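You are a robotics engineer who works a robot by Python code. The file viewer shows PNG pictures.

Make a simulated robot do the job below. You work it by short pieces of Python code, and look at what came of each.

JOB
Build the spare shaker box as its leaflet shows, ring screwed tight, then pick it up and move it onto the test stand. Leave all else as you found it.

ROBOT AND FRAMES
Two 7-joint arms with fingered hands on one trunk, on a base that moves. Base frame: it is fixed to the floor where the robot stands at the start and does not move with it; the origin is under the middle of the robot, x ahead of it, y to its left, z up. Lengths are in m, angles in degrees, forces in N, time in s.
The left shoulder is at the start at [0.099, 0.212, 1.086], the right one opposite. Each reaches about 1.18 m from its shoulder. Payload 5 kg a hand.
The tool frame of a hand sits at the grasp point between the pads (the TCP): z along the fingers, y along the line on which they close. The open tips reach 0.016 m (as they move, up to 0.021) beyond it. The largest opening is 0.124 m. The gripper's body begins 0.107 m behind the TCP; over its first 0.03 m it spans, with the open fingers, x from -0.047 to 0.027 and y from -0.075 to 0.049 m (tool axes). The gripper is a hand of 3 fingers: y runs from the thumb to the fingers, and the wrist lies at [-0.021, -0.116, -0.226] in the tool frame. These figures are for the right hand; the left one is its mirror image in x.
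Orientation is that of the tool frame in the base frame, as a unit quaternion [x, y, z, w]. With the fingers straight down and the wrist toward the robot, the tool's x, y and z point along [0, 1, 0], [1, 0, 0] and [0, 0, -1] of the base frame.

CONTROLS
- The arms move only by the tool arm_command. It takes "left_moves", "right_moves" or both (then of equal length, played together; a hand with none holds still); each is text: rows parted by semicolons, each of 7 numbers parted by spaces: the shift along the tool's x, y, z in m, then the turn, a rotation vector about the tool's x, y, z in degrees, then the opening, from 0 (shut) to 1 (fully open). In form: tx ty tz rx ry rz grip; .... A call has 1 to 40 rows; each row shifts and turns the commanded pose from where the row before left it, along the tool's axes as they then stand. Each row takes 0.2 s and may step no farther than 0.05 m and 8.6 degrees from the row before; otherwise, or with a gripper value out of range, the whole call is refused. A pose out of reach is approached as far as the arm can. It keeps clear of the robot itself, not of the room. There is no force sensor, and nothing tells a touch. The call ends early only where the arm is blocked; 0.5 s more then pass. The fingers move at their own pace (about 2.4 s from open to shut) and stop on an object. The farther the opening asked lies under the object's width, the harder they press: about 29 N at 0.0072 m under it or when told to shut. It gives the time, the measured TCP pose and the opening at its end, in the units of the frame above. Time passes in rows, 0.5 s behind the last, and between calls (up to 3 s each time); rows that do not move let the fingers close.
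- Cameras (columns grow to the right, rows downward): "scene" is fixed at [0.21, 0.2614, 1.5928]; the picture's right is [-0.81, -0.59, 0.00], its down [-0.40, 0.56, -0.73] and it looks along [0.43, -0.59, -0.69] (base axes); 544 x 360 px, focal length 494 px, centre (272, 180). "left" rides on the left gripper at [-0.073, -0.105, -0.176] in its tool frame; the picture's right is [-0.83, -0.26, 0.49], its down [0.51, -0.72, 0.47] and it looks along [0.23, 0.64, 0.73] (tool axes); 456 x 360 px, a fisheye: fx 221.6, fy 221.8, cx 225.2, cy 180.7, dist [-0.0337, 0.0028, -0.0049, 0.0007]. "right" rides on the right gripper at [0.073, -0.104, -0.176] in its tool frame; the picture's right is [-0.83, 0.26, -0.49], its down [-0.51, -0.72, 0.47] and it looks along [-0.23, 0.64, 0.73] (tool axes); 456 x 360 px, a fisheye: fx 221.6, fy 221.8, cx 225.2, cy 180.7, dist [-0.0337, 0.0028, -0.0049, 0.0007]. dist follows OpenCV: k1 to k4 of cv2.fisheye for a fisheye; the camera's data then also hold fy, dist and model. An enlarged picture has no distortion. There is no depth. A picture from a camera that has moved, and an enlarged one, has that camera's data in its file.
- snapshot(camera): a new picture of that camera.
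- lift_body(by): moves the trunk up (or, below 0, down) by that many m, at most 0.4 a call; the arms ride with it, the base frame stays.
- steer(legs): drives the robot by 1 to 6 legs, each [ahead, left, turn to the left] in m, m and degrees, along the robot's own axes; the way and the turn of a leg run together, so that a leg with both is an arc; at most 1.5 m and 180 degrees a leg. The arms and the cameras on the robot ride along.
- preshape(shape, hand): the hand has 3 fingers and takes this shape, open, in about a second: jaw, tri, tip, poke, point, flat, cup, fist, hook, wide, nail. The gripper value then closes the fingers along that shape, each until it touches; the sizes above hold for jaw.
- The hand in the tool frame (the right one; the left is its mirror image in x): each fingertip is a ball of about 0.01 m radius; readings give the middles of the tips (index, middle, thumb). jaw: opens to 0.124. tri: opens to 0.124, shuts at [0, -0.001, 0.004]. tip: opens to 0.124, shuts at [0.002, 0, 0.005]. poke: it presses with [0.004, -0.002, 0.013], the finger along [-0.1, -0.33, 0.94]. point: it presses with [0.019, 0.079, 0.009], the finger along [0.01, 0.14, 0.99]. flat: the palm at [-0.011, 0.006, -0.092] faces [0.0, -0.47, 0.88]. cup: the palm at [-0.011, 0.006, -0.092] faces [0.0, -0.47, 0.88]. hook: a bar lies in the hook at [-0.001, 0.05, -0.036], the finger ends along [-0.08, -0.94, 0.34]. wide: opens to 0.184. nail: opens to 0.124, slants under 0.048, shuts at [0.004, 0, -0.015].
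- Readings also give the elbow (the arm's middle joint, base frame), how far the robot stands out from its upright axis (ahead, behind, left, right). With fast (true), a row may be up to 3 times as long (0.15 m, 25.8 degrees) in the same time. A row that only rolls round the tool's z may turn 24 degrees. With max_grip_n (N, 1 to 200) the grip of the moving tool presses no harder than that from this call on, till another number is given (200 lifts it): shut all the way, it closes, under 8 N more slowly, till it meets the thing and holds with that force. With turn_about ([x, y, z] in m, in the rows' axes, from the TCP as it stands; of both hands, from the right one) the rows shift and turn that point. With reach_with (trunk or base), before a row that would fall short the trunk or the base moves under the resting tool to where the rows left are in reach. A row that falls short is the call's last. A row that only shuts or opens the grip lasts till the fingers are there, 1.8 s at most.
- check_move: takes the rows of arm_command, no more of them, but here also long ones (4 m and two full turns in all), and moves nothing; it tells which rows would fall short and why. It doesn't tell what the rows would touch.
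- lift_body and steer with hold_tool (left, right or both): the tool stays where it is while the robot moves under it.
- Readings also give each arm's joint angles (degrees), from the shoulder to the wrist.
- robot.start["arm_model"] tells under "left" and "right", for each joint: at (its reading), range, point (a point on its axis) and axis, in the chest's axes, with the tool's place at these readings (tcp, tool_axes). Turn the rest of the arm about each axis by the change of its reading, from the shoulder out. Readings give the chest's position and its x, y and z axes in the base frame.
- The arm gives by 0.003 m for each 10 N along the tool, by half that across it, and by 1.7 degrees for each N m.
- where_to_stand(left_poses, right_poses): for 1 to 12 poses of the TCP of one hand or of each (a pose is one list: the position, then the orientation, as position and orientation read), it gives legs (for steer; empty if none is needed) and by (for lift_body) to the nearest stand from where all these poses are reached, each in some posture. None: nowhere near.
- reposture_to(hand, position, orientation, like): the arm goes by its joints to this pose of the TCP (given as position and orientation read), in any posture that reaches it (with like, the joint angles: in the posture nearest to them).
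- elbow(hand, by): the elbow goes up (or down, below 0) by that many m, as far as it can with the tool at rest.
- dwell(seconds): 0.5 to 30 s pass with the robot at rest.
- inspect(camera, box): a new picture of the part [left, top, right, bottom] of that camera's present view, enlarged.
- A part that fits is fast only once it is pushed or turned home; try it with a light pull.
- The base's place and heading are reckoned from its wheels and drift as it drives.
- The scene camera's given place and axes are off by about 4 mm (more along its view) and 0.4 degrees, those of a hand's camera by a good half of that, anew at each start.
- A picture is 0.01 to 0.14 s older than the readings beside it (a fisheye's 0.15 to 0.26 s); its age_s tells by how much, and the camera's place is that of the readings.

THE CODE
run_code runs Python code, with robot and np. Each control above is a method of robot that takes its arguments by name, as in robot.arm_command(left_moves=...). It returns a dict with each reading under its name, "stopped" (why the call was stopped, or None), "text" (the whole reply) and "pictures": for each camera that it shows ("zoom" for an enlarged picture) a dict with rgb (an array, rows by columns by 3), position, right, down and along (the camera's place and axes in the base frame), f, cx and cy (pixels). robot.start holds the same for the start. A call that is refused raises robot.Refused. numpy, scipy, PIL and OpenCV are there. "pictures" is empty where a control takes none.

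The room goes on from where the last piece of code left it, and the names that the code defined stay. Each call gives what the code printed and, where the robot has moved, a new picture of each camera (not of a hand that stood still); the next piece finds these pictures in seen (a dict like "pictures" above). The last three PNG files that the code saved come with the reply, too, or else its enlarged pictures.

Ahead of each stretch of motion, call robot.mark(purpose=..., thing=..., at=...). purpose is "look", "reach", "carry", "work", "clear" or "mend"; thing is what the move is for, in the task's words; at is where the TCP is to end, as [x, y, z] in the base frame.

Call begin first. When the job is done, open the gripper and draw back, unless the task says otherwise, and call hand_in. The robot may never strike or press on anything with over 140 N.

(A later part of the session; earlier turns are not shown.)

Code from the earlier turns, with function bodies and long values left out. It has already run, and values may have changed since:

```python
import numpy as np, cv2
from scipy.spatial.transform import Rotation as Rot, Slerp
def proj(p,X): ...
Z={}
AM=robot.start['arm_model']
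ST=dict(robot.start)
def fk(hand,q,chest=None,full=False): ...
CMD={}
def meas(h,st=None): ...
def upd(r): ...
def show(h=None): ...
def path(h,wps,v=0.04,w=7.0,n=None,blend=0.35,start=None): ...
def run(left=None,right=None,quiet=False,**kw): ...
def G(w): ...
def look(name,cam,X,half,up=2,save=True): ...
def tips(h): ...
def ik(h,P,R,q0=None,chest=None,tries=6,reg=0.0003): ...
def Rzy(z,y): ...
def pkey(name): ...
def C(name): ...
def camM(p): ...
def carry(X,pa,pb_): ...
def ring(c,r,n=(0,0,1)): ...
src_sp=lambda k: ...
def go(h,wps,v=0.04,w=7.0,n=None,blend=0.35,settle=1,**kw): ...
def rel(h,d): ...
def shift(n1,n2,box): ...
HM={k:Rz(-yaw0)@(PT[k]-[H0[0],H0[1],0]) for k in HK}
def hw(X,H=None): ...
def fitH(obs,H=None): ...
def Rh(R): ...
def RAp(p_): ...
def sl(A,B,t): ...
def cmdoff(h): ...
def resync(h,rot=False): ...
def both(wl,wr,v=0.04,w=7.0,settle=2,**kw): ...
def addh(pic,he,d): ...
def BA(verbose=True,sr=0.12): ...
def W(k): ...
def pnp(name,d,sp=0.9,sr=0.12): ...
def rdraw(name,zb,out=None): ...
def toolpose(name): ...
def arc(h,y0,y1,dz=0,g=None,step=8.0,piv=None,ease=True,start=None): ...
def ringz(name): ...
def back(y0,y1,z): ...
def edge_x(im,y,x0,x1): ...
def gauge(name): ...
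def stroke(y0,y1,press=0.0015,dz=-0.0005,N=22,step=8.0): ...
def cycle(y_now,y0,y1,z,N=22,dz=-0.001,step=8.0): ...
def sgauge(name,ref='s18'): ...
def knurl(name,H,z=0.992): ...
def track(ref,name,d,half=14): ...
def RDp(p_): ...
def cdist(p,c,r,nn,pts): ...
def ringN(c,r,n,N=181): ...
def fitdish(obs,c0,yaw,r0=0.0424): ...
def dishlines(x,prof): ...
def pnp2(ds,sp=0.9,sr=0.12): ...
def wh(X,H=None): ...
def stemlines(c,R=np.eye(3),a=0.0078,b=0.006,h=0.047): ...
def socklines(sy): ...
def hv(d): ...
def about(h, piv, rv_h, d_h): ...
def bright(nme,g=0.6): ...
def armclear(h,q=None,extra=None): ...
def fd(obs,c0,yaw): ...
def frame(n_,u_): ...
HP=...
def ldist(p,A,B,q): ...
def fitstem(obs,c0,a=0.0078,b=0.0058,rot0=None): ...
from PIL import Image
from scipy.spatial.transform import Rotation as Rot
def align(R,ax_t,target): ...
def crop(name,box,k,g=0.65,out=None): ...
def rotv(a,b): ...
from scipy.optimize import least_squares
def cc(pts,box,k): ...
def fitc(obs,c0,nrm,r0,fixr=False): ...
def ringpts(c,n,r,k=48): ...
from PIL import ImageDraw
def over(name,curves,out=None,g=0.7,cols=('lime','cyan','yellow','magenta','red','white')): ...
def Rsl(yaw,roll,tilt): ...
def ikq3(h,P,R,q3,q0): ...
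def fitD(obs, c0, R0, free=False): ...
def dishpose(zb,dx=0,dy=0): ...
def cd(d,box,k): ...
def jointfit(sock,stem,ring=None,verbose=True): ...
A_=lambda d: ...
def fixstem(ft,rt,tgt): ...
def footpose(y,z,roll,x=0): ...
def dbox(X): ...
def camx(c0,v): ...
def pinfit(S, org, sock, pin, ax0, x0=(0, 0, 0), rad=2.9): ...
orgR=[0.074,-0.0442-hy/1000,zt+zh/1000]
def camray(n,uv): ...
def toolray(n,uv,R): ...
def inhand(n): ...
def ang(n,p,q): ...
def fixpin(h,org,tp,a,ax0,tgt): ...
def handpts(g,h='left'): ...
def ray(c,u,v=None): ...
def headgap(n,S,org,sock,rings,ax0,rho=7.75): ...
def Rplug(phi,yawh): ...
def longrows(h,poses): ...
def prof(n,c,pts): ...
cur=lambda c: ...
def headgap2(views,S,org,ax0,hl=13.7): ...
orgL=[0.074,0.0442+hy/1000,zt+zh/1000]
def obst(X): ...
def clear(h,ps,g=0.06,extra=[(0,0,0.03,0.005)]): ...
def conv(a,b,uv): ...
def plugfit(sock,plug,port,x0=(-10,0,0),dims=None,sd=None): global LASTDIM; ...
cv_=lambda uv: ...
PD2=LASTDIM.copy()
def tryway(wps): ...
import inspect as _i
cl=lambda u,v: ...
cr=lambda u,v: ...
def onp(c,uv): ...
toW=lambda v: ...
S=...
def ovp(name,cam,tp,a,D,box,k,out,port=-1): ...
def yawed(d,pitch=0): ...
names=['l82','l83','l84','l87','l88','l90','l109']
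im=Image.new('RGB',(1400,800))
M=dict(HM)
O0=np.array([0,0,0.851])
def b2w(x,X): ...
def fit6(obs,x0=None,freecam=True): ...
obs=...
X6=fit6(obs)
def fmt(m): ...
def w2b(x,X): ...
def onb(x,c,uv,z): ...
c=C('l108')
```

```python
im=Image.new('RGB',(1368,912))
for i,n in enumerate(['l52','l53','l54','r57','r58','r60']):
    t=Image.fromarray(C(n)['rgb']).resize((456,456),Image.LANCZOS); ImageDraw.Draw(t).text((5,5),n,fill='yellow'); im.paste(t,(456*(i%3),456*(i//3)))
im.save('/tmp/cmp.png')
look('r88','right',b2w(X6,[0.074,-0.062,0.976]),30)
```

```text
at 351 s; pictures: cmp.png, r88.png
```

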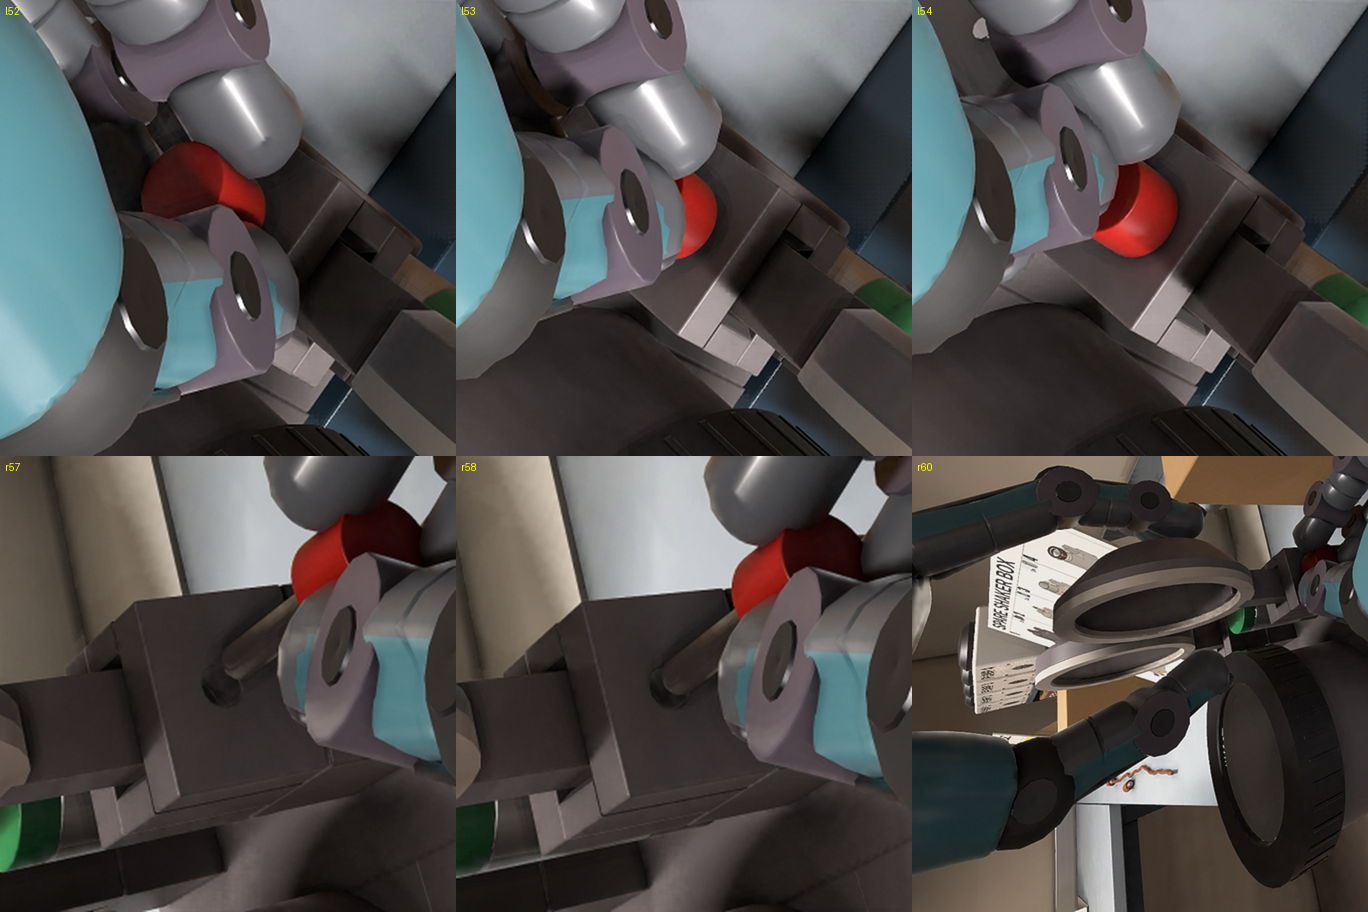

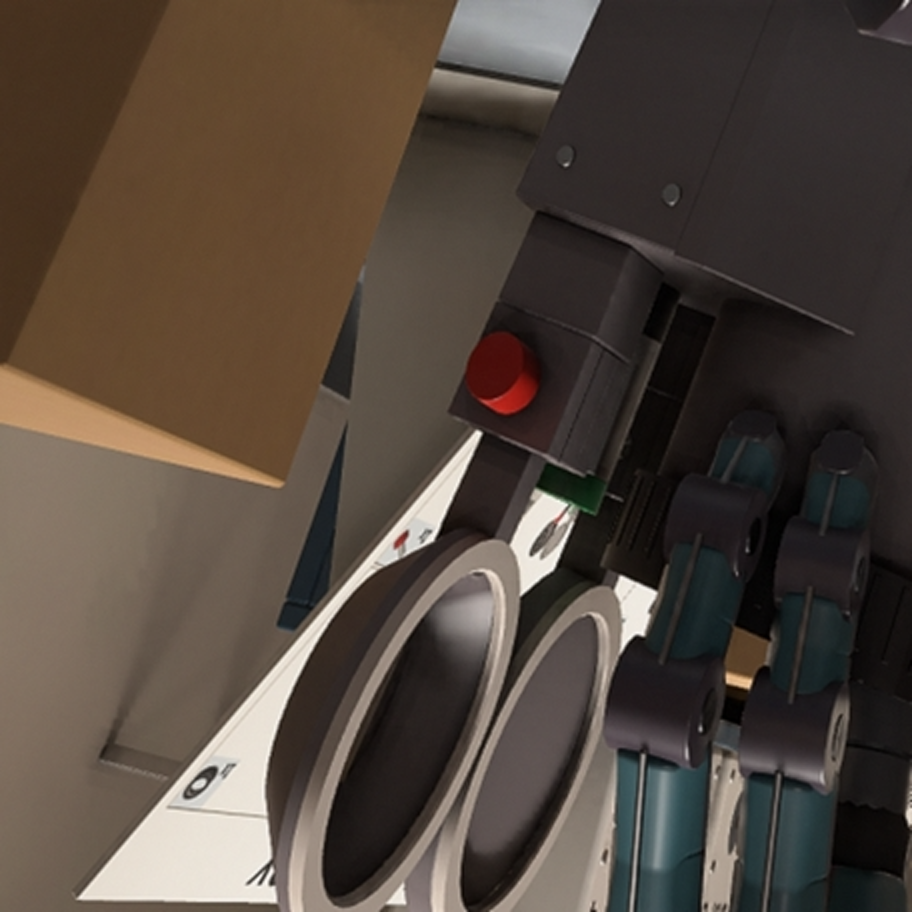

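```python
mL=meas('left'); gb=w2b(X6,mL[0]); edge=b2w(X6,[0.094,0,0.851]); print(gb,edge)
def pose_at(pitch):
    x=X6.copy(); x[3]=0; x[4]=pitch; x[:3]=0; e=b2w(x,[0.094,0,0.851]); x[:3]=(np.array([edge[0],edge[1],0.851])-e)*1000; return x
PL=CMD['left']['p'].copy(); RL=CMD['left']['R']; gL=CMD['left']['g']; off=PL-mL[0]; off[2]=0
ps=[(b2w(pose_at(t),gb)+off,RL,gL) for t in (7.6,6.4,5.0,3.6,2.3,1.2,0.4,0.0)]
ps+=[(ps[-1][0]-[0,0,0.0007],RL,gL)]*3
print([np.round(p_[0],4) for p_ in ps])
robot.mark(purpose='mend',thing='set the tipped shaker box flat again',at=[float(v) for v in ps[-1][0]])
r=run(left=ps,max_grip_n=30)
X6n=pose_at(0); print(X6n,[np.round(w2b(X6n,t),4) for t in tips('left')])
look('l111','left',b2w(X6n,[-0.068,0,0.879]),45); look('l112','left',b2w(X6n,[0.02,0.05,0.97]),60); look('r89','right',b2w(X6n,[0.03,-0.03,0.97]),45)
```

```text
[-0.0093  0.0015  0.976 ] [ 0.6433 -0.427   0.8508]
[array([ 0.558 , -0.424 ,  0.9886]), array([ 0.5552, -0.4239,  0.9868]), array([ 0.5519, -0.4238,  0.9845]), array([ 0.5487, -0.4238,  0.9823]), array([ 0.5457, -0.4237,  0.9801]), array([ 0.5432, -0.4236,  0.9782]), array([ 0.5415, -0.4235,  0.9767]), array([ 0.5406, -0.4235,  0.976 ]), array([ 0.5406, -0.4235,  0.9753]), array([ 0.5406, -0.4235,  0.9753]), array([ 0.5406, -0.4235,  0.9753])]
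left p [ 0.539  -0.4234  0.9765] err mm [-1.6035  0.1192  1.1759] rot err [ 0.23 -0.46 -0.13] gap 0.0883 q [83.6, 56.6, -93.5, 124.3, 83.4, -45.5, -18.7] elbow [0.4169, 0.1046, 1.2776]
[ 549.3322 -424.2842  851.        0.        0.       -1.6585] [array([-0.0209, -0.0536,  0.9706]), array([ 0.0055, -0.0536,  0.9712]), array([-0.0131,  0.0533,  0.9727])]
at 354 s; pictures: scene, left, l111.png, l112.png, r89.png
```

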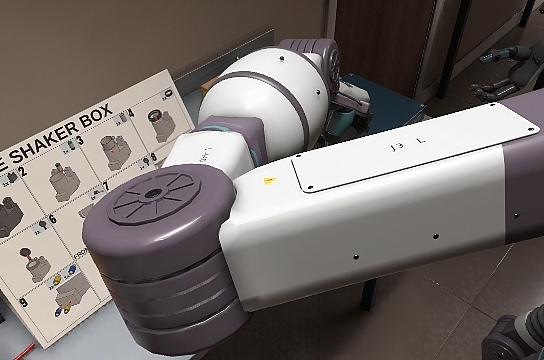

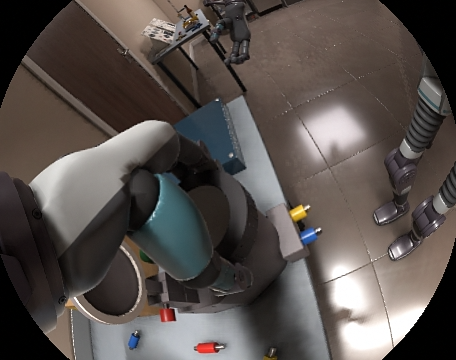

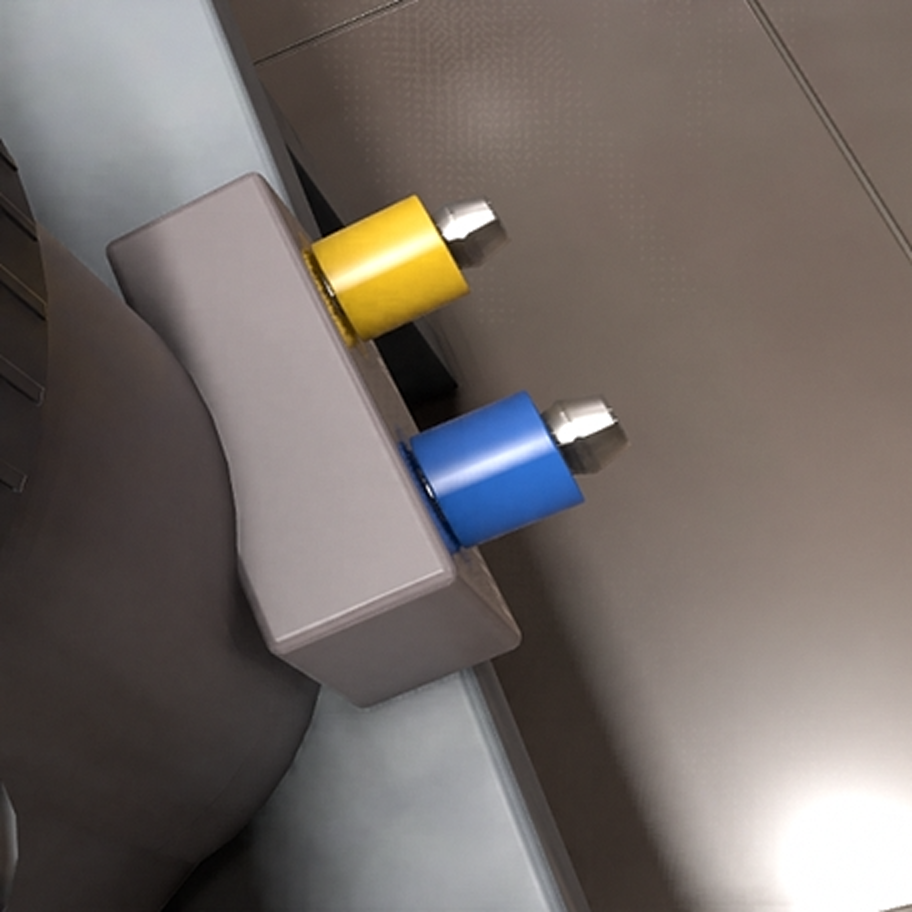

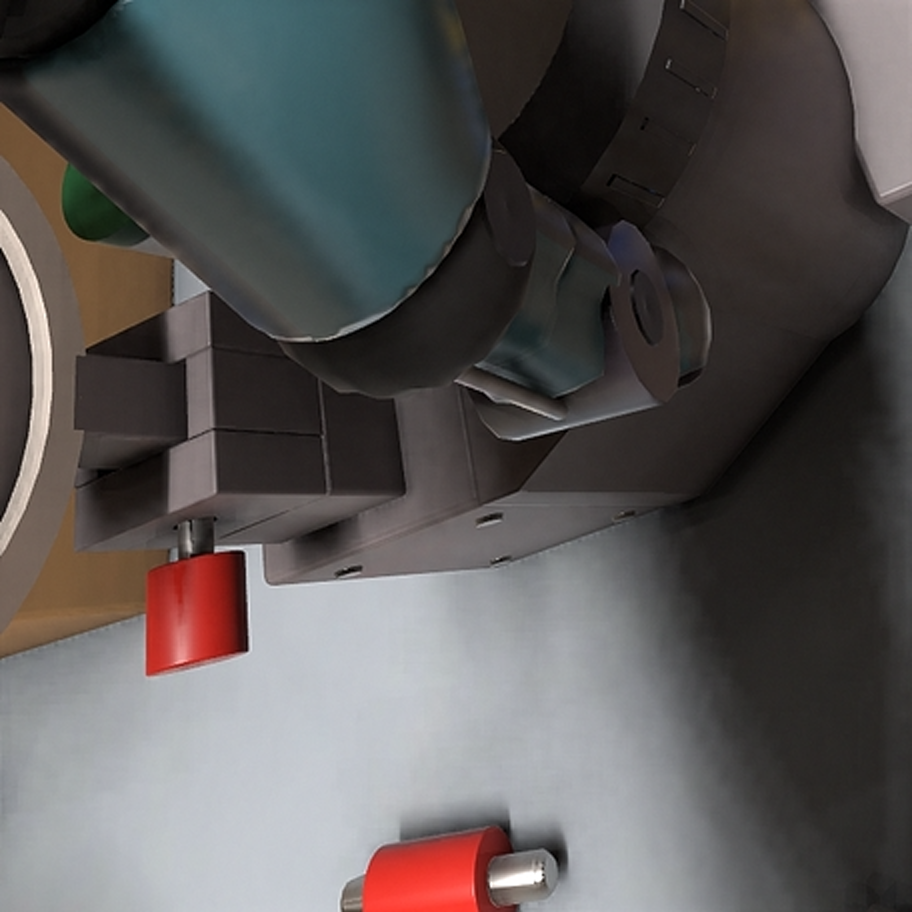

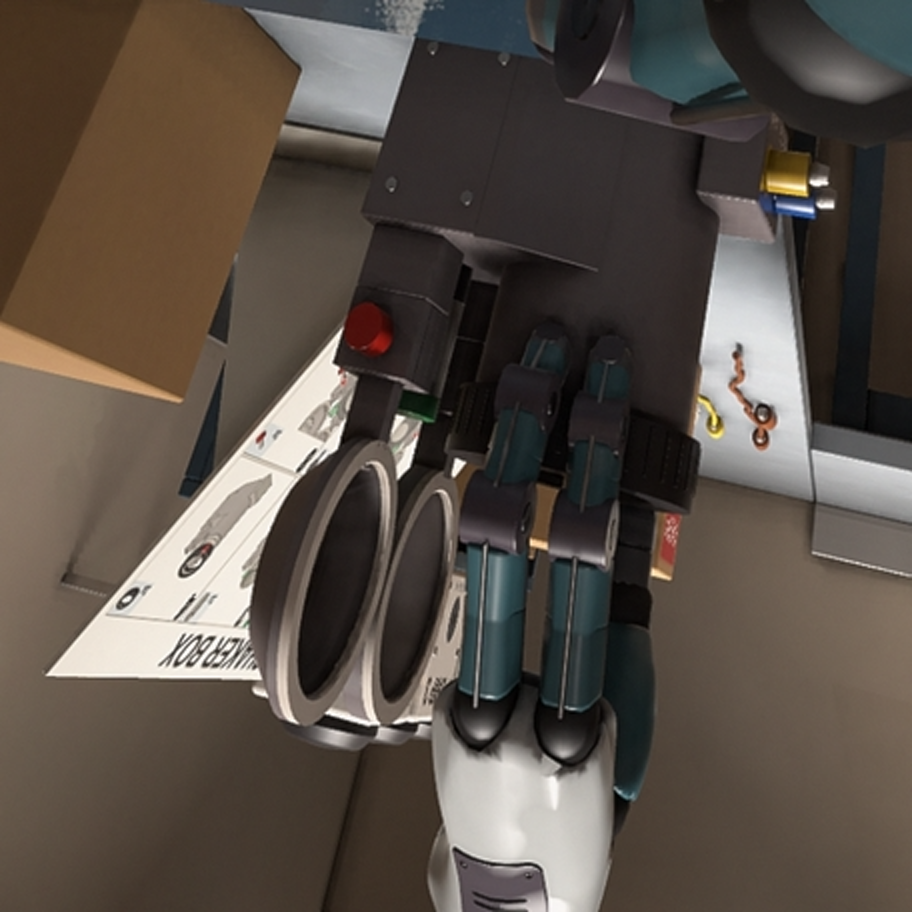

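```python
obs={'l111':{'top-':(260,173),'top+':(455,575),'back+':(273,652),'back-':(107,248),'bot+':(521,641),'bb+':(364,709)},
'l112':{'L-+':(218,494),'Lbot':(404,494),'sc2':(489,519),'sc1':(349,571),'sc3':(501,560),'sc4':(624,515),'L--':(209,291),'L++':(78,549)},
'r89':{'sc1r':(391,184),'sc2r':(467,198),'sc3r':(433,48),'sc4r':(504,59)}}
X7=fit6(obs,X6n)
for k,v in {'back bot L':[0.094,0.067,0.851],'back bot R':[0.094,-0.067,0.851],'front bot':[-0.05,0,0.851],'pin1':[0.074,0.0597,0.9757],'pin2':[0.074,-0.0597,0.9757]}.items(): print(k,np.round(b2w(X7,v),4))
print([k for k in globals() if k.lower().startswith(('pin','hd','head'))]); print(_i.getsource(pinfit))
```

```text
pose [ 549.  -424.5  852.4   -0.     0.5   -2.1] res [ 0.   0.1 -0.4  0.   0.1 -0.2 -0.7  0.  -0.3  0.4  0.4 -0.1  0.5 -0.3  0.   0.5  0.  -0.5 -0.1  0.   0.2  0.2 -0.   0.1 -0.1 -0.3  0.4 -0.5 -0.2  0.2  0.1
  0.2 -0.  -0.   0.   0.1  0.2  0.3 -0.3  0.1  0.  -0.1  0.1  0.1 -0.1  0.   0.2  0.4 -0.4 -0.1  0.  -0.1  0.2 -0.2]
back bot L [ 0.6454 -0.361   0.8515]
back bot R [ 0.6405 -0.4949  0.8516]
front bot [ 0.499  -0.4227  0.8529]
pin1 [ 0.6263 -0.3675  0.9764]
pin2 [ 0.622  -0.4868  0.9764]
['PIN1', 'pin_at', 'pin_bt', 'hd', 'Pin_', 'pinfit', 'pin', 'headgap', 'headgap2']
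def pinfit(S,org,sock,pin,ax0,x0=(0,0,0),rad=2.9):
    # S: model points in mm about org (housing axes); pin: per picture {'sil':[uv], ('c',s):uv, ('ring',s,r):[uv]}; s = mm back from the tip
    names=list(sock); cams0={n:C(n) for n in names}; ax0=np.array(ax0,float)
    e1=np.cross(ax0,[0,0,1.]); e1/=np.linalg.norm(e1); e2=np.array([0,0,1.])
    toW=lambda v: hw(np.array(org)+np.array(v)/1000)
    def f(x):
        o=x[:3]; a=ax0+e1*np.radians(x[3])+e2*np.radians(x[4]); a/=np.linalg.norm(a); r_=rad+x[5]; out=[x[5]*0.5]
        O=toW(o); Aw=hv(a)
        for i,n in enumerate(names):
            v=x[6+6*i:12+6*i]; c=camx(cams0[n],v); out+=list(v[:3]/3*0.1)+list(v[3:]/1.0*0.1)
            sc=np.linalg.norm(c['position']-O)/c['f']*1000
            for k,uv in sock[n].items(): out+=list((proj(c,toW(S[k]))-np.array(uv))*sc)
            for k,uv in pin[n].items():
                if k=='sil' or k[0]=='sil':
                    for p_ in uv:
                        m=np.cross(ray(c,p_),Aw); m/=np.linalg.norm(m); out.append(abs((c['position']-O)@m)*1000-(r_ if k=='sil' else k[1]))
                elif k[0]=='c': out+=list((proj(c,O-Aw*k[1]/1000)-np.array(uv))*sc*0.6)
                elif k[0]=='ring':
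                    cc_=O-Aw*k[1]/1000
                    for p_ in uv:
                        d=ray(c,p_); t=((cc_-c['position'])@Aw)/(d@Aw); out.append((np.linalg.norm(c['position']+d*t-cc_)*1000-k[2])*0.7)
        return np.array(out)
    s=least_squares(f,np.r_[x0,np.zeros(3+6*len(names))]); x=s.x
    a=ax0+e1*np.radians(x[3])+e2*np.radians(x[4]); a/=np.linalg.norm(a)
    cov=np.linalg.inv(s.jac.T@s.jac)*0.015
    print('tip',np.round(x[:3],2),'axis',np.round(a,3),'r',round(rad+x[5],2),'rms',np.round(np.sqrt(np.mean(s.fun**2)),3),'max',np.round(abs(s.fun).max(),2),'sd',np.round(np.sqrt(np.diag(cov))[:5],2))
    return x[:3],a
at 354 s; pictures: none, as the robot has not moved
```

```python
HP=np.array([0.549,-0.4245,-2.1])
RR=Rzy(hv([0,1,-0.08]),hv([0.82,0,-0.57]))
def pinTCP(side,yh,R_,oy=0.003): return hw([0.074,side*yh,0.9762])-R_[:,1]*oy
Ph=pinTCP(-1,0.102,RR)
wps=[([0.47,-0.85,0.985],sl(CMD['right']['R'],RR,0.3) if False else Slerp([0,1],Rot.from_matrix([CMD['right']['R'],RR]))([0.25]).as_matrix()[0],G(0.04)),(Ph+hv([-0.005,-0.08,0.008]),RR,G(0.026)),(Ph,RR,G(0.026))]
print(Ph,tryway(wps)); print(clear('right',path('right',wps,v=0.035,w=7.5),g=0.3))
print(ik('right',Ph,RR,tries=1)); print(ik('right',Ph,RR,q0=[35,24,-88,125,-26,-95,-94],tries=1))
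r_=robot.check_move(right_moves=longrows('right',[(p_[0],p_[1]) for p_ in path('right',wps,v=0.035,w=7.5)])); print(r_['text'])
```

```text
[ 0.6168 -0.5289  0.9779] (14, 'every row is in reach', np.float64(-0.005))
{'stand': (np.float64(0.032), 6), 'table': (np.float64(0.071), 4), 'box': (np.float64(0.069), 13), 'tube': (np.float64(0.043), 13), 'lfing': (np.float64(0.006), 13), 'pin': (np.float64(-0.005), 12)}
(array([-66.    , 147.    ,  22.657 , 114.3405, -72.8367, -37.0428, -83.419 ]), np.float64(0.0012929604610315128), np.float64(1.3022623999592537), array([ 0.4233, -0.954 ,  1.4335]))
(array([  82.0646,   55.4024, -111.326 ,  113.8072,  -62.0417,   -6.2219, -115.7632]), np.float64(2.5019231583836125e-05), np.float64(0.09571538226628602), array([ 0.2859, -1.0655,  1.2623]))
every row is in reach
right fingertips at the last pose, as now bent (base frame): [[0.656, -0.527, 0.966], [0.643, -0.528, 0.945], [0.584, -0.523, 1.0]]
at 354 s; pictures: scene
```

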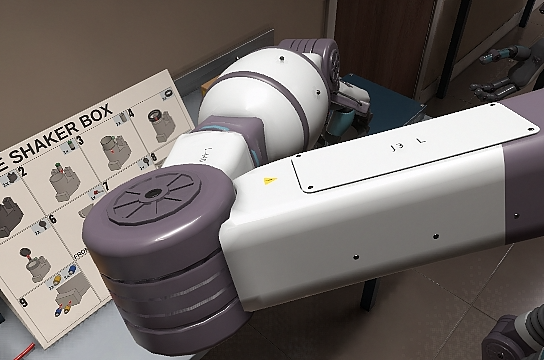

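```python
ps=path('right',wps,v=0.035,w=7.5)
ext=[(pinTCP(-1,0.076,RR),RR),(pinTCP(-1,0.062,RR),RR)]
print(robot.check_move(right_moves=longrows('right',[(p_[0],p_[1]) for p_ in ps]+ext))['text'])
def hsph(h,P_,R_,gap):
    hp_=np.r_[handpts(gap/0.124),[(0.073 if h=='right' else -0.073,-0.104,-0.176,0.025),(0,-0.015,-0.12,0.05)]]
    return P_+hp_[:,:3]@R_.T,hp_[:,3]
def hh(PLx,RLx,gl,PRx,RRx,gr):
    A,ra=hsph('left',PLx,RLx,gl); B,rb=hsph('right',PRx,RRx,gr)
    return (np.linalg.norm(A[:,None]-B[None],axis=2)-ra[:,None]-rb[None]).min()
def boxd(X,lo,hi): return np.linalg.norm(np.maximum(0,np.maximum(np.array(lo)-X,X-np.array(hi))),axis=1)
def tobox(h,P_,R_,gap):
    A,ra=hsph(h,P_,R_,gap); H=np.array([wh(a_) for a_ in A]); o={}
    o['body']=boxd(H,(0.02,-0.067,0.85),(0.094,0.067,0.937)); o['blocks']=boxd(H,(0.058,-0.06,0.93),(0.09,0.06,0.988))
    o['ring']=np.hypot(np.maximum(0,np.hypot(H[:,0],H[:,1])-0.053),np.maximum(0,H[:,2]-1.003))
    o['dish']=np.min([np.hypot(np.maximum(0,np.hypot(H[:,1]-s*0.044,H[:,2]-1.048)-0.043),np.maximum(0,abs(H[:,0]-0.081)-0.017)) for s in(1,-1)],axis=0)
    o['plugs']=boxd(H,(-0.096,-0.033,0.85),(-0.04,0.033,0.897))
    return {k:round(float((v-ra).min()),4) for k,v in o.items()}
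mL=meas('left')
for yh in (0.102,0.0767): 
    P_=pinTCP(-1,yh,RR); print(hh(mL[0],mL[1],0.0883,P_,RR,0.026),tobox('right',P_,RR,0.026))
```

```text
right hand would fall short: row 15, 16 (row 15: joint 1, 2 at its end (1 is at the shoulder); short by 0.019 m and 0.0 degrees; another posture of the arm reaches the last pose; with reach_with the robot looks for a place from which the rows are in reach)
right fingertips at the last pose, as now bent (base frame): [[0.658, -0.487, 0.966], [0.645, -0.488, 0.945], [0.585, -0.483, 1.0]]
0.03932822115241734 {'body': 0.0258, 'blocks': 0.0273, 'ring': 0.0471, 'dish': 0.0264, 'plugs': 0.1359}
0.023793339851342313 {'body': 0.0082, 'blocks': 0.0029, 'ring': 0.0256, 'dish': 0.0129, 'plugs': 0.1266}
at 354 s; pictures: scene
```

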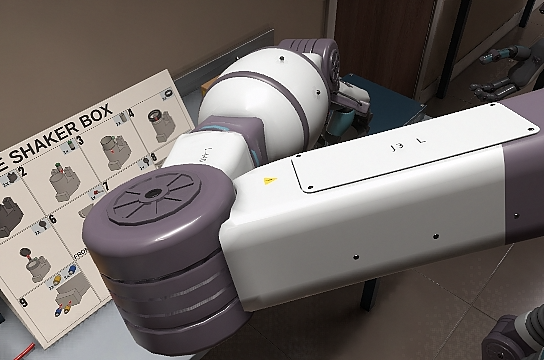

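```python
q0=np.array(ST['right_joint angles'])
sl_=Slerp([0,1],Rot.from_matrix([CMD['right']['R'],RR]))
for Pt,fr in (([0.52,-0.84,1.02],0.4),([0.57,-0.76,1.03],0.7),([0.60,-0.68,1.02],1.0),([0.60,-0.72,1.03],1.0)):
  Rt=sl_([fr]).as_matrix()[0]
  for seed in ([82,55,-111,114,-62,-6,-116],[40,60,-80,120,-60,-20,-80]):
    q1,e1_,e2_,el=ik('right',np.array(Pt),Rt,q0=seed,tries=1)
    T=[fk('right',q0+(q1-q0)*t) for t in np.linspace(0,1,21)]
    A=np.array([t[0] for t in T]); u=(A[-1]-A[0])/np.linalg.norm(A[-1]-A[0]); dev=np.linalg.norm(np.cross(A-A[0],u),axis=1).max()
    print(Pt,fr,np.round(q1),round(e1_,4),'dev',round(dev,3),'minz',round(A[:,2].min(),3),'mid',np.round(A[10],3),{k:float(v[0]) for k,v in clear('right',[(t[0],t[1],0) for t in T],g=0.47).items()})
```

```text
[0.52, -0.84, 1.02] 0.4 [  36.   92.  -62.  117.  -24.   22. -120.] 0.0 dev 0.131 minz 0.94 mid [ 0.462 -1.023  0.943] {'stand': 0.093, 'table': 0.085, 'box': 0.323, 'tube': 0.331, 'lfing': 0.284, 'pin': 0.299}
[0.52, -0.84, 1.02] 0.4 [ -33.  119.  -13.  117. -124.  -32.   -9.] 0.0 dev 0.006 minz 0.94 mid [ 0.47  -0.868  0.976] {'stand': 0.084, 'table': 0.077, 'box': 0.323, 'tube': 0.331, 'lfing': 0.284, 'pin': 0.299}
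[0.57, -0.76, 1.03] 0.7 [  11.   73.  -24.  116.  -62.   29. -107.] 0.0001 dev 0.086 minz 0.935 mid [ 0.508 -0.93   0.936] {'stand': 0.053, 'table': 0.066, 'box': 0.233, 'tube': 0.251, 'lfing': 0.2, 'pin': 0.212}
[0.57, -0.76, 1.03] 0.7 [   4.   65.  -11.  116.  -72.   37. -100.] 0.0 dev 0.08 minz 0.929 mid [ 0.514 -0.909  0.931] {'stand': 0.047, 'table': 0.059, 'box': 0.233, 'tube': 0.251, 'lfing': 0.2, 'pin': 0.212}
[0.6, -0.68, 1.02] 1.0 [ 105.   67. -135.  113. -143.  -16.  -32.] 0.0 dev 0.061 minz 0.94 mid [ 0.437 -0.909  0.951] {'stand': 0.013, 'table': 0.035, 'box': 0.145, 'tube': 0.174, 'lfing': 0.122, 'pin': 0.131}
[0.6, -0.68, 1.02] 1.0 [  17.   56.  -23.  113.  -79.   39. -117.] 0.0 dev 0.086 minz 0.917 mid [ 0.513 -0.903  0.917] {'stand': 0.01, 'table': 0.031, 'box': 0.145, 'tube': 0.174, 'lfing': 0.122, 'pin': 0.131}
[0.6, -0.72, 1.03] 1.0 [  17.   60.  -21.  111.  -70.   39. -123.] 0.0001 dev 0.096 minz 0.923 mid [ 0.52  -0.925  0.923] {'stand': 0.033, 'table': 0.048, 'box': 0.177, 'tube': 0.214, 'lfing': 0.162, 'pin': 0.171}
[0.6, -0.72, 1.03] 1.0 [  14.   55.  -15.  111.  -76.   45. -121.] 0.0 dev 0.095 minz 0.92 mid [ 0.524 -0.914  0.92 ] {'stand': 0.031, 'table': 0.045, 'box': 0.177, 'tube': 0.214, 'lfing': 0.162, 'pin': 0.171}
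at 354 s; pictures: none, as the robot has not moved
```

```python
def ikq(h,P,R,q0,j1):
    rg=np.array(AM[h]['range'])
    f_=lambda q: np.r_[(fk(h,q)[0]-P)*10,Rot.from_matrix(fk(h,q)[1]@R.T).as_rotvec(),(q[0]-j1)*0.002]
    return least_squares(f_,q0,bounds=(rg[:,0],rg[:,1])).x
Pt=np.array([0.58,-0.75,1.045]); Rt=sl_([0.8]).as_matrix()[0]
q=np.array([11,73,-24,116,-62,29,-107.])
for j1 in (10,25,40,55,70):
    q=ikq('right',Pt,Rt,q,j1); q1=q
    T=[fk('right',q0+(q1-q0)*t) for t in np.linspace(0,1,21)]
    A=np.array([t[0] for t in T]); u=(A[-1]-A[0])/np.linalg.norm(A[-1]-A[0]); dev=np.linalg.norm(np.cross(A-A[0],u),axis=1).max()
    print(np.round(q1),'dev',round(dev,3),'minz',round(A[:,2].min(),3),'mid',np.round(A[10],3),{k:float(v[0]) for k,v in clear('right',[(t[0],t[1],0) for t in T],g=0.47).items()},np.round(ikq('right',pinTCP(-1,0.07,RR),RR,q,j1+10)))
```

```text
[  10.   67.  -17.  115.  -68.   35. -109.] dev 0.086 minz 0.935 mid [ 0.518 -0.918  0.937] {'stand': 0.056, 'table': 0.068, 'box': 0.218, 'tube': 0.244, 'lfing': 0.19, 'pin': 0.201} [  20.   34.  -29.  114. -113.   43.  -98.]
[  25.   76.  -39.  115.  -53.   26. -119.] dev 0.099 minz 0.94 mid [ 0.506 -0.954  0.944] {'stand': 0.063, 'table': 0.078, 'box': 0.218, 'tube': 0.244, 'lfing': 0.19, 'pin': 0.201} [  35.   48.  -52.  114. -112.   26.  -85.]
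[  40.   79.  -57.  115.  -44.   22. -126.] dev 0.112 minz 0.94 mid [ 0.494 -0.98   0.946] {'stand': 0.065, 'table': 0.081, 'box': 0.218, 'tube': 0.244, 'lfing': 0.19, 'pin': 0.201} [  50.   53.  -72.  114. -119.   15.  -71.]
[  55.   80.  -74.  115.  -36.   20. -133.] dev 0.122 minz 0.94 mid [ 0.482 -1.002  0.946] {'stand': 0.064, 'table': 0.082, 'box': 0.218, 'tube': 0.244, 'lfing': 0.19, 'pin': 0.201} [  65.   54.  -90.  114. -146.    8.  -38.]
[  70.   81.  -90.  115.  -28.   19. -140.] dev 0.131 minz 0.937 mid [ 0.469 -1.02   0.943] {'stand': 0.062, 'table': 0.078, 'box': 0.218, 'tube': 0.244, 'lfing': 0.19, 'pin': 0.201} [  80.   53. -109.  114.  -35.   -8. -142.]
at 354 s; pictures: none, as the robot has not moved
```

```python
robot.mark(purpose='mend',thing='try the right red pin with a light pull',at=[float(v) for v in Ph])
r=upd(robot.reposture_to(hand='right',position=[float(v) for v in Pt],orientation=[float(v) for v in Rot.from_matrix(Rt).as_quat()],like=[25,76,-39,115,-53,26,-119]))
print(r['stopped'],r['time_s'])
CMD['right']=dict(p=Pt.copy(),R=Rt,g=CMD['right']['g']); show('right'); show('left')
wps=[(Ph+hv([-0.005,-0.07,0.012]),RR,G(0.026)),(Ph,RR,G(0.026))]
ps=path('right',wps,v=0.035,w=7.5)
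print(robot.check_move(right_moves=longrows('right',[(p_[0],p_[1]) for p_ in ps]+ext))['text'])
```

```text
None 358.5
right p [ 0.5796 -0.7503  1.0443] err mm [-0.4 -0.3 -0.7] rot err [ 0.02  0.16 -0.16] gap 0.0588 q [22.8, 76.0, -36.0, 115.5, -54.8, 26.1, -117.4] elbow [0.0613, -1.1264, 1.2392]
left p [ 0.5385 -0.4225  0.9749] err mm [-2.1035  1.0192 -0.4241] rot err [ 0.   -0.23 -0.13] gap 0.0873 q [84.3, 56.8, -93.8, 124.3, 83.9, -45.2, -18.9] elbow [0.4149, 0.1066, 1.2793]
every row is in reach
right fingertips at the last pose, as now bent (base frame): [[0.658, -0.486, 0.966], [0.644, -0.488, 0.945], [0.585, -0.483, 1.0]]
at 359 s; pictures: scene, right, left
```

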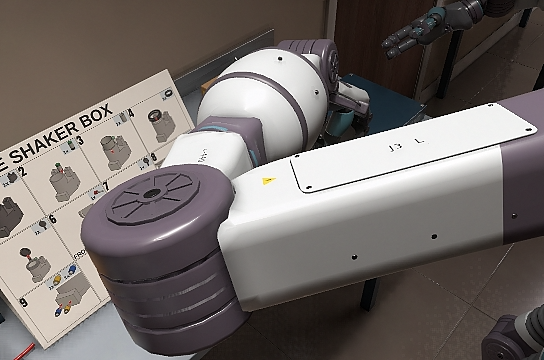

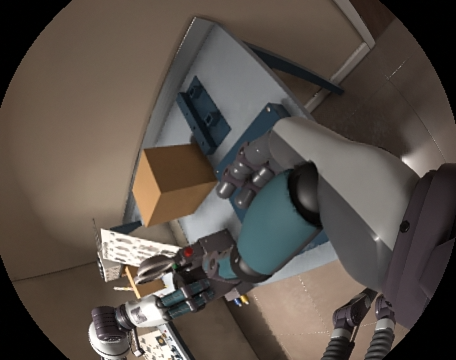

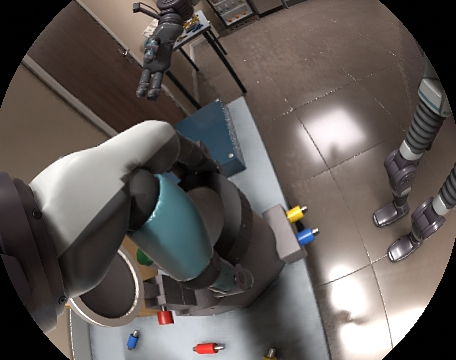

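```python
look('l113','left',hw([-0.068,0,0.879]),45); look('l114','left',hw([0.02,0.05,0.97]),60); look('r90','right',hw([0.05,-0.06,0.96]),45)
```

```text
at 359 s; pictures: l113.png, l114.png, r90.png
```

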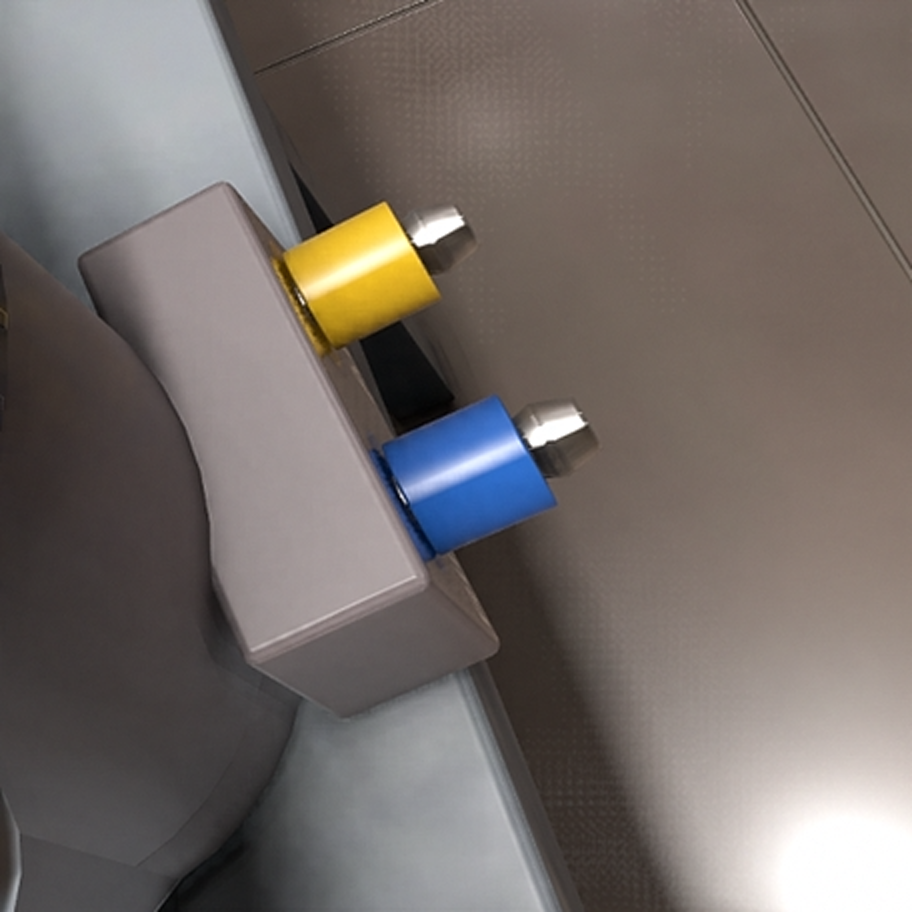

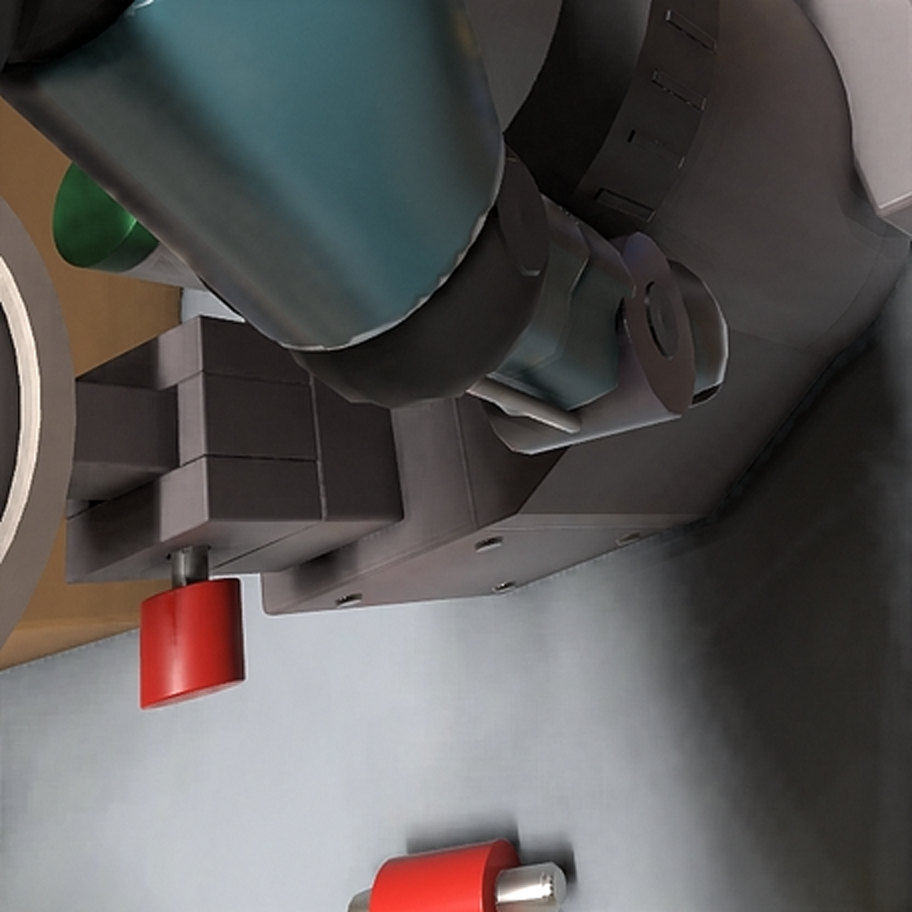

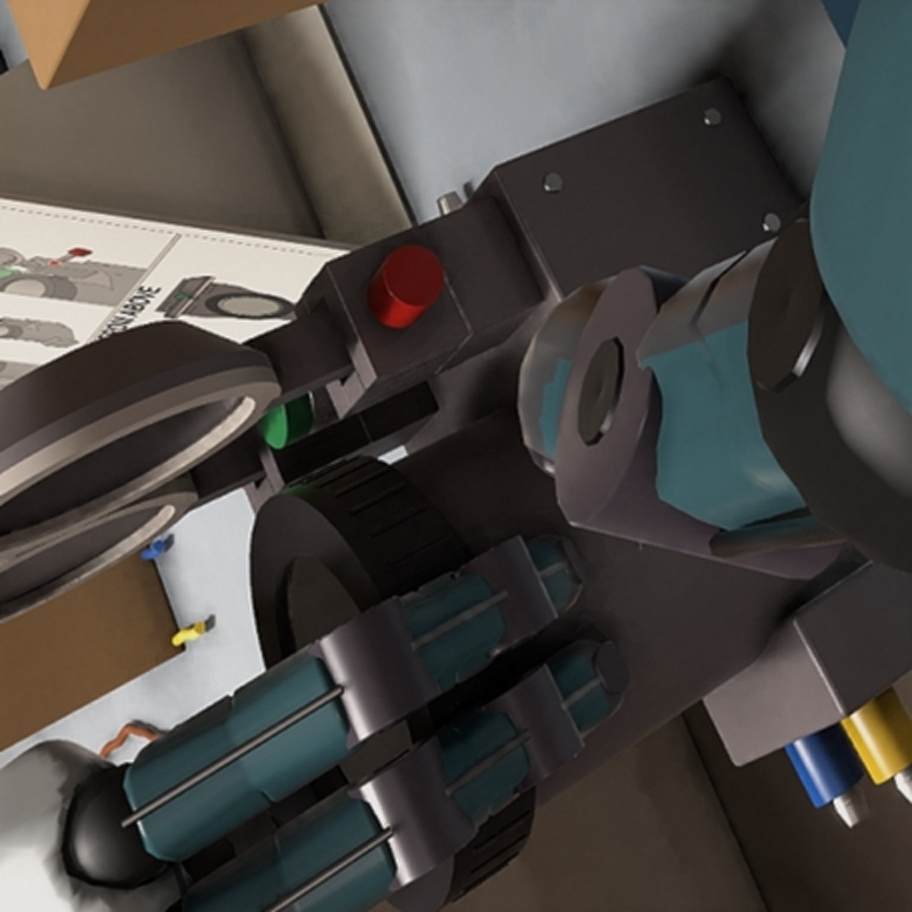

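```python
obs={'l113':{'top-':(228,182),'top+':(428,580),'back+':(250,662),'back-':(79,260),'bot+':(499,648),'bb+':(342,717)},
'l114':{'L-+':(210,520),'Lbot':(402,519),'sc2':(489,543),'sc1':(348,600),'sc3':(505,587),'sc4':(628,539),'L--':(198,317),'L++':(68,583)},
'r90':{'sc1r':(553,182),'sc3r':(712,117),'sc4r':(771,222),'R+-':(327,265),'R--':(377,379)}}
X7=fit6(obs,X7)
for k,v in {'back bot L':[0.094,0.067,0.851],'back bot R':[0.094,-0.067,0.851],'front bot':[-0.05,0,0.851],'pin1':[0.074,0.0597,0.9757],'pin2':[0.074,-0.0597,0.9757]}.items(): print(k,np.round(b2w(X7,v),4))
print([np.round(w2b(X7,t),4) for t in tips('left')])
```

```text
pose [ 553.4 -424.6  853.7   -0.1    0.8   -0.6] res [ 0.1 -0.  -0.4  0.1  0.1 -0.1 -0.5  0.1 -0.3  0.4  0.3 -0.3  0.4 -0.3 -0.1  0.3  0.3 -0.2 -0.1  0.1  0.1  0.2 -0.2  0.1 -0.3 -0.   0.3 -0.4 -0.3  0.2  0.1
  0.4 -0.1  0.1  0.  -0.3  0.5  0.1 -0.2 -0.   0.  -0.1  0.2  0.1  0.1  0.  -0.2  0.4  0.  -0.2  0.2  0.1 -0.2 -0.1  0.1 -0.2]
back bot L [ 0.6481 -0.3586  0.8523]
back bot R [ 0.6468 -0.4925  0.8525]
front bot [ 0.5035 -0.4241  0.8544]
pin1 [ 0.6298 -0.3655  0.9773]
pin2 [ 0.6286 -0.4849  0.9774]
[array([-0.0284, -0.0494,  0.9665]), array([-0.0035, -0.053 ,  0.9668]), array([-0.0187,  0.0557,  0.968 ])]
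at 359 s; pictures: none, as the robot has not moved
```

```python
HP=np.array([0.5534,-0.4246,-0.6])
RR=Rzy(hv([0,1,-0.08]),hv([0.82,0,-0.57]))
def pinTCP(side,yh,R_,oy=0.003,z=0.9768): return hw([0.0748,side*yh,z])-R_[:,1]*oy
Ph=pinTCP(-1,0.098,RR)
wps=[(Ph+hv([-0.005,-0.07,0.012]),RR,G(0.026)),(Ph,RR,G(0.026))]
robot.mark(purpose='mend',thing='try the right red pin with a light pull',at=[float(v) for v in Ph])
r=go('right',wps,v=0.035,w=7.5,settle=3); show('left')
look('r91','right',hw([0.074,-0.07,0.977]),40); look('l115','left',hw([0.02,0.05,0.97]),60)
print([np.round(wh(t),4) for t in tips('right')])
```

```text
right p [ 0.6248 -0.522   0.9788] err mm [0.0947 1.2158 0.2968] rot err [-0.09  0.03  0.08] gap 0.0242 q [39.5, 51.1, -55.9, 112.8, -101.2, 23.7, -93.5] elbow [0.185, -1.0351, 1.0915]
left p [ 0.5385 -0.4227  0.9748] err mm [-2.1035  0.8192 -0.5241] rot err [ 0.   -0.23 -0.02] gap 0.086 q [84.2, 56.8, -93.8, 124.3, 83.9, -45.1, -18.9] elbow [0.4149, 0.1066, 1.2793]
[array([ 0.0971, -0.0923,  0.9756]), array([ 0.0846, -0.0938,  0.9555]), array([ 0.0528, -0.0926,  0.9917])]
at 362 s; pictures: scene, right, r91.png, l115.png
```

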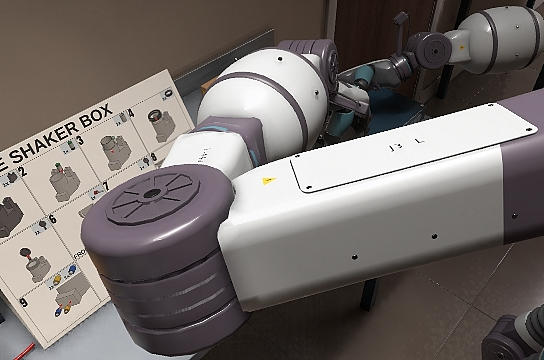

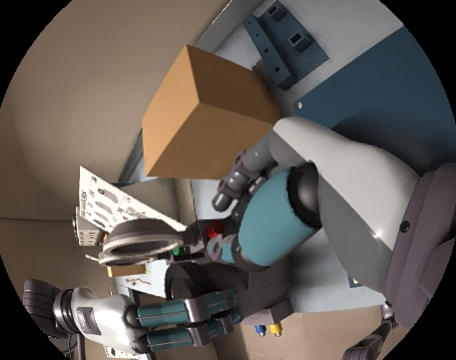

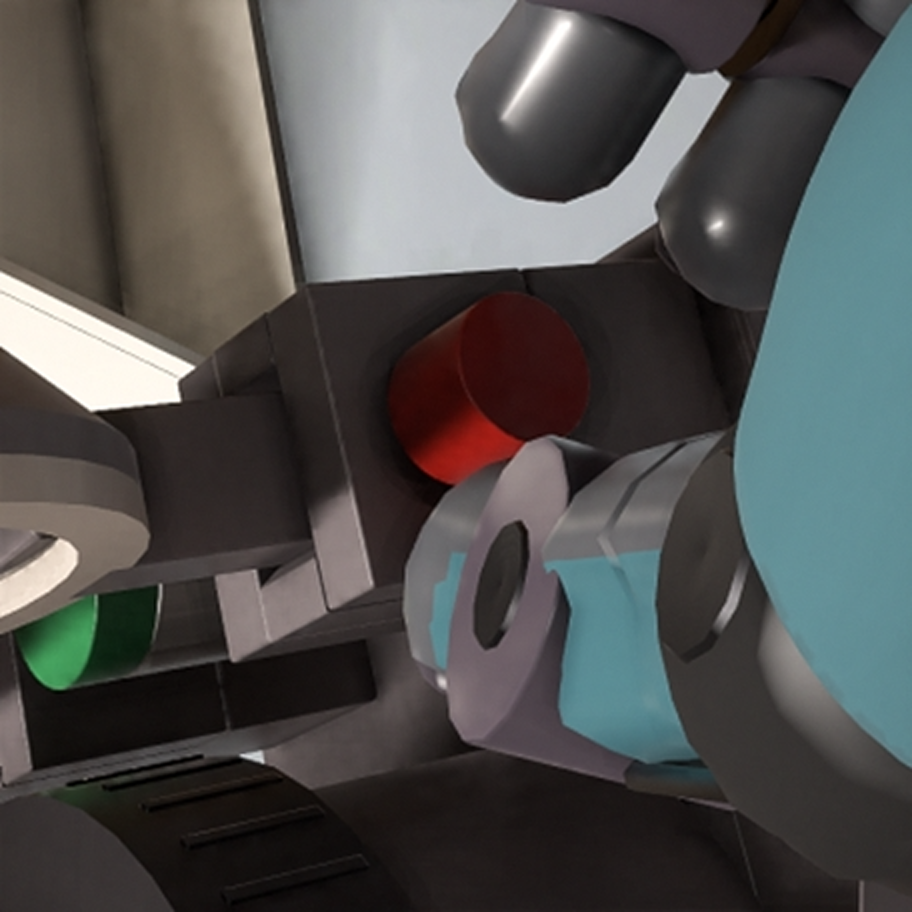

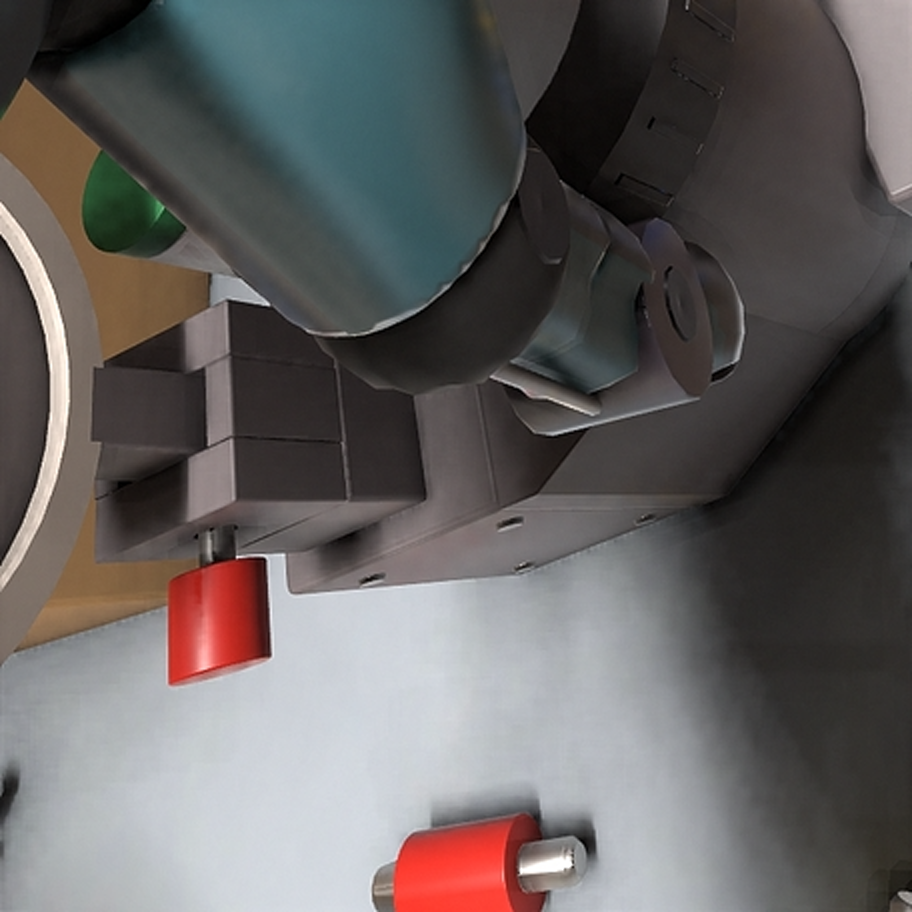

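```python
obs={'l115':{'L-+':(236,501),'Lbot':(425,499),'sc2':(511,523),'sc1':(372,580),'sc3':(524,567),'sc4':(646,518),'L--':(227,300),'L++':(97,562)},
'r91':{'R+-':(305,283),'R--':(373,588),'R-+':(231,660),'R++':(180,377),'Rs1':(329,607),'Rs2':(265,643)}}
X7=fit6(obs,X7)
for k,v in {'back bot L':[0.094,0.067,0.851],'back bot R':[0.094,-0.067,0.851],'front bot':[-0.05,0,0.851],'pin1':[0.074,0.0597,0.9757],'pin2':[0.074,-0.0597,0.9757]}.items(): print(k,np.round(b2w(X7,v),4))
c=C('r91')
def headfit(n,X,side,outer,inner=(),corners=None):
    c0=C(n)
    def f(x):
        c=camx(c0,x[4:10]); out=list(x[4:7]/3*0.1)+list(x[7:10]/0.5*0.1)+[x[1]*0.3,x[2]*0.3,(x[3])*0.3]
        for k,uv in corners.items():
            P_=b2w(X,M[k]); out+=list((proj(c,P_)-np.array(uv))*np.linalg.norm(c['position']-P_)/c['f']*1000)
        o_=w2b(X,c['position'])
        for pts,L in ((outer,13.7),(inner,0)):
            for p_ in pts:
                d=w2b(X,c['position']+ray(c,p_))-o_; yy=side*(0.05974+(x[0]+L)/1000); Q=o_+d*(yy-o_[1])/d[1]
                out.append(np.hypot(Q[0]*1000-74.1-x[1],Q[2]*1000-975.7-x[2])-7.5-x[3])
        return np.array(out)
    s=least_squares(f,np.zeros(10)+0.01); print(n,'gap,dx,dz,dr',np.round(s.x[:4],2),'cam',np.round(s.x[4:],2),'rms',round(np.sqrt(np.mean(s.fun**2)),3)); return s.x
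x_=headfit('r91',X7,-1,[(461,345),(475,305),(505,293),(560,317),(590,385),(575,432),(485,410),(520,439)],[(390,405),(400,440),(445,483),(398,365)],obs['r91'])
print([np.round(w2b(X7,t),4) for t in tips('right')],np.round(w2b(X7,meas('right')[0]),4))
```

```text
pose [ 553.4 -427.8  852.9   -0.4    0.8   -0.6] res [ 0.  -0.2 -0.  -0.1  0.1 -0.1  0.  -0.2  0.4 -0.4 -0.5  0.2 -0.   0.1  0.2 -0.1 -0.   0.   0.2  0.2 -0.2  0.1 -0.   0.2  0.   0.  -0.1  0.1  0.2  0.  -0.2
 -0.   0.1 -0.  -0.3  0.1 -0.2  0.2  0.4 -0.3]
back bot L [ 0.648  -0.3618  0.8512]
back bot R [ 0.6467 -0.4958  0.852 ]
front bot [ 0.5034 -0.4273  0.8535]
pin1 [ 0.6296 -0.3681  0.9762]
pin2 [ 0.6284 -0.4875  0.9769]
r91 gap,dx,dz,dr [ 4.03 -0.48  0.09  0.1 ] cam [-1.51  2.65  0.37 -0.22 -0.38 -0.11] rms 0.182
[array([ 0.0954, -0.0898,  0.9744]), array([ 0.0832, -0.0912,  0.9541]), array([ 0.051 , -0.0903,  0.99  ])] [ 0.0707 -0.0942  0.9773]
at 362 s; pictures: none, as the robot has not moved
```

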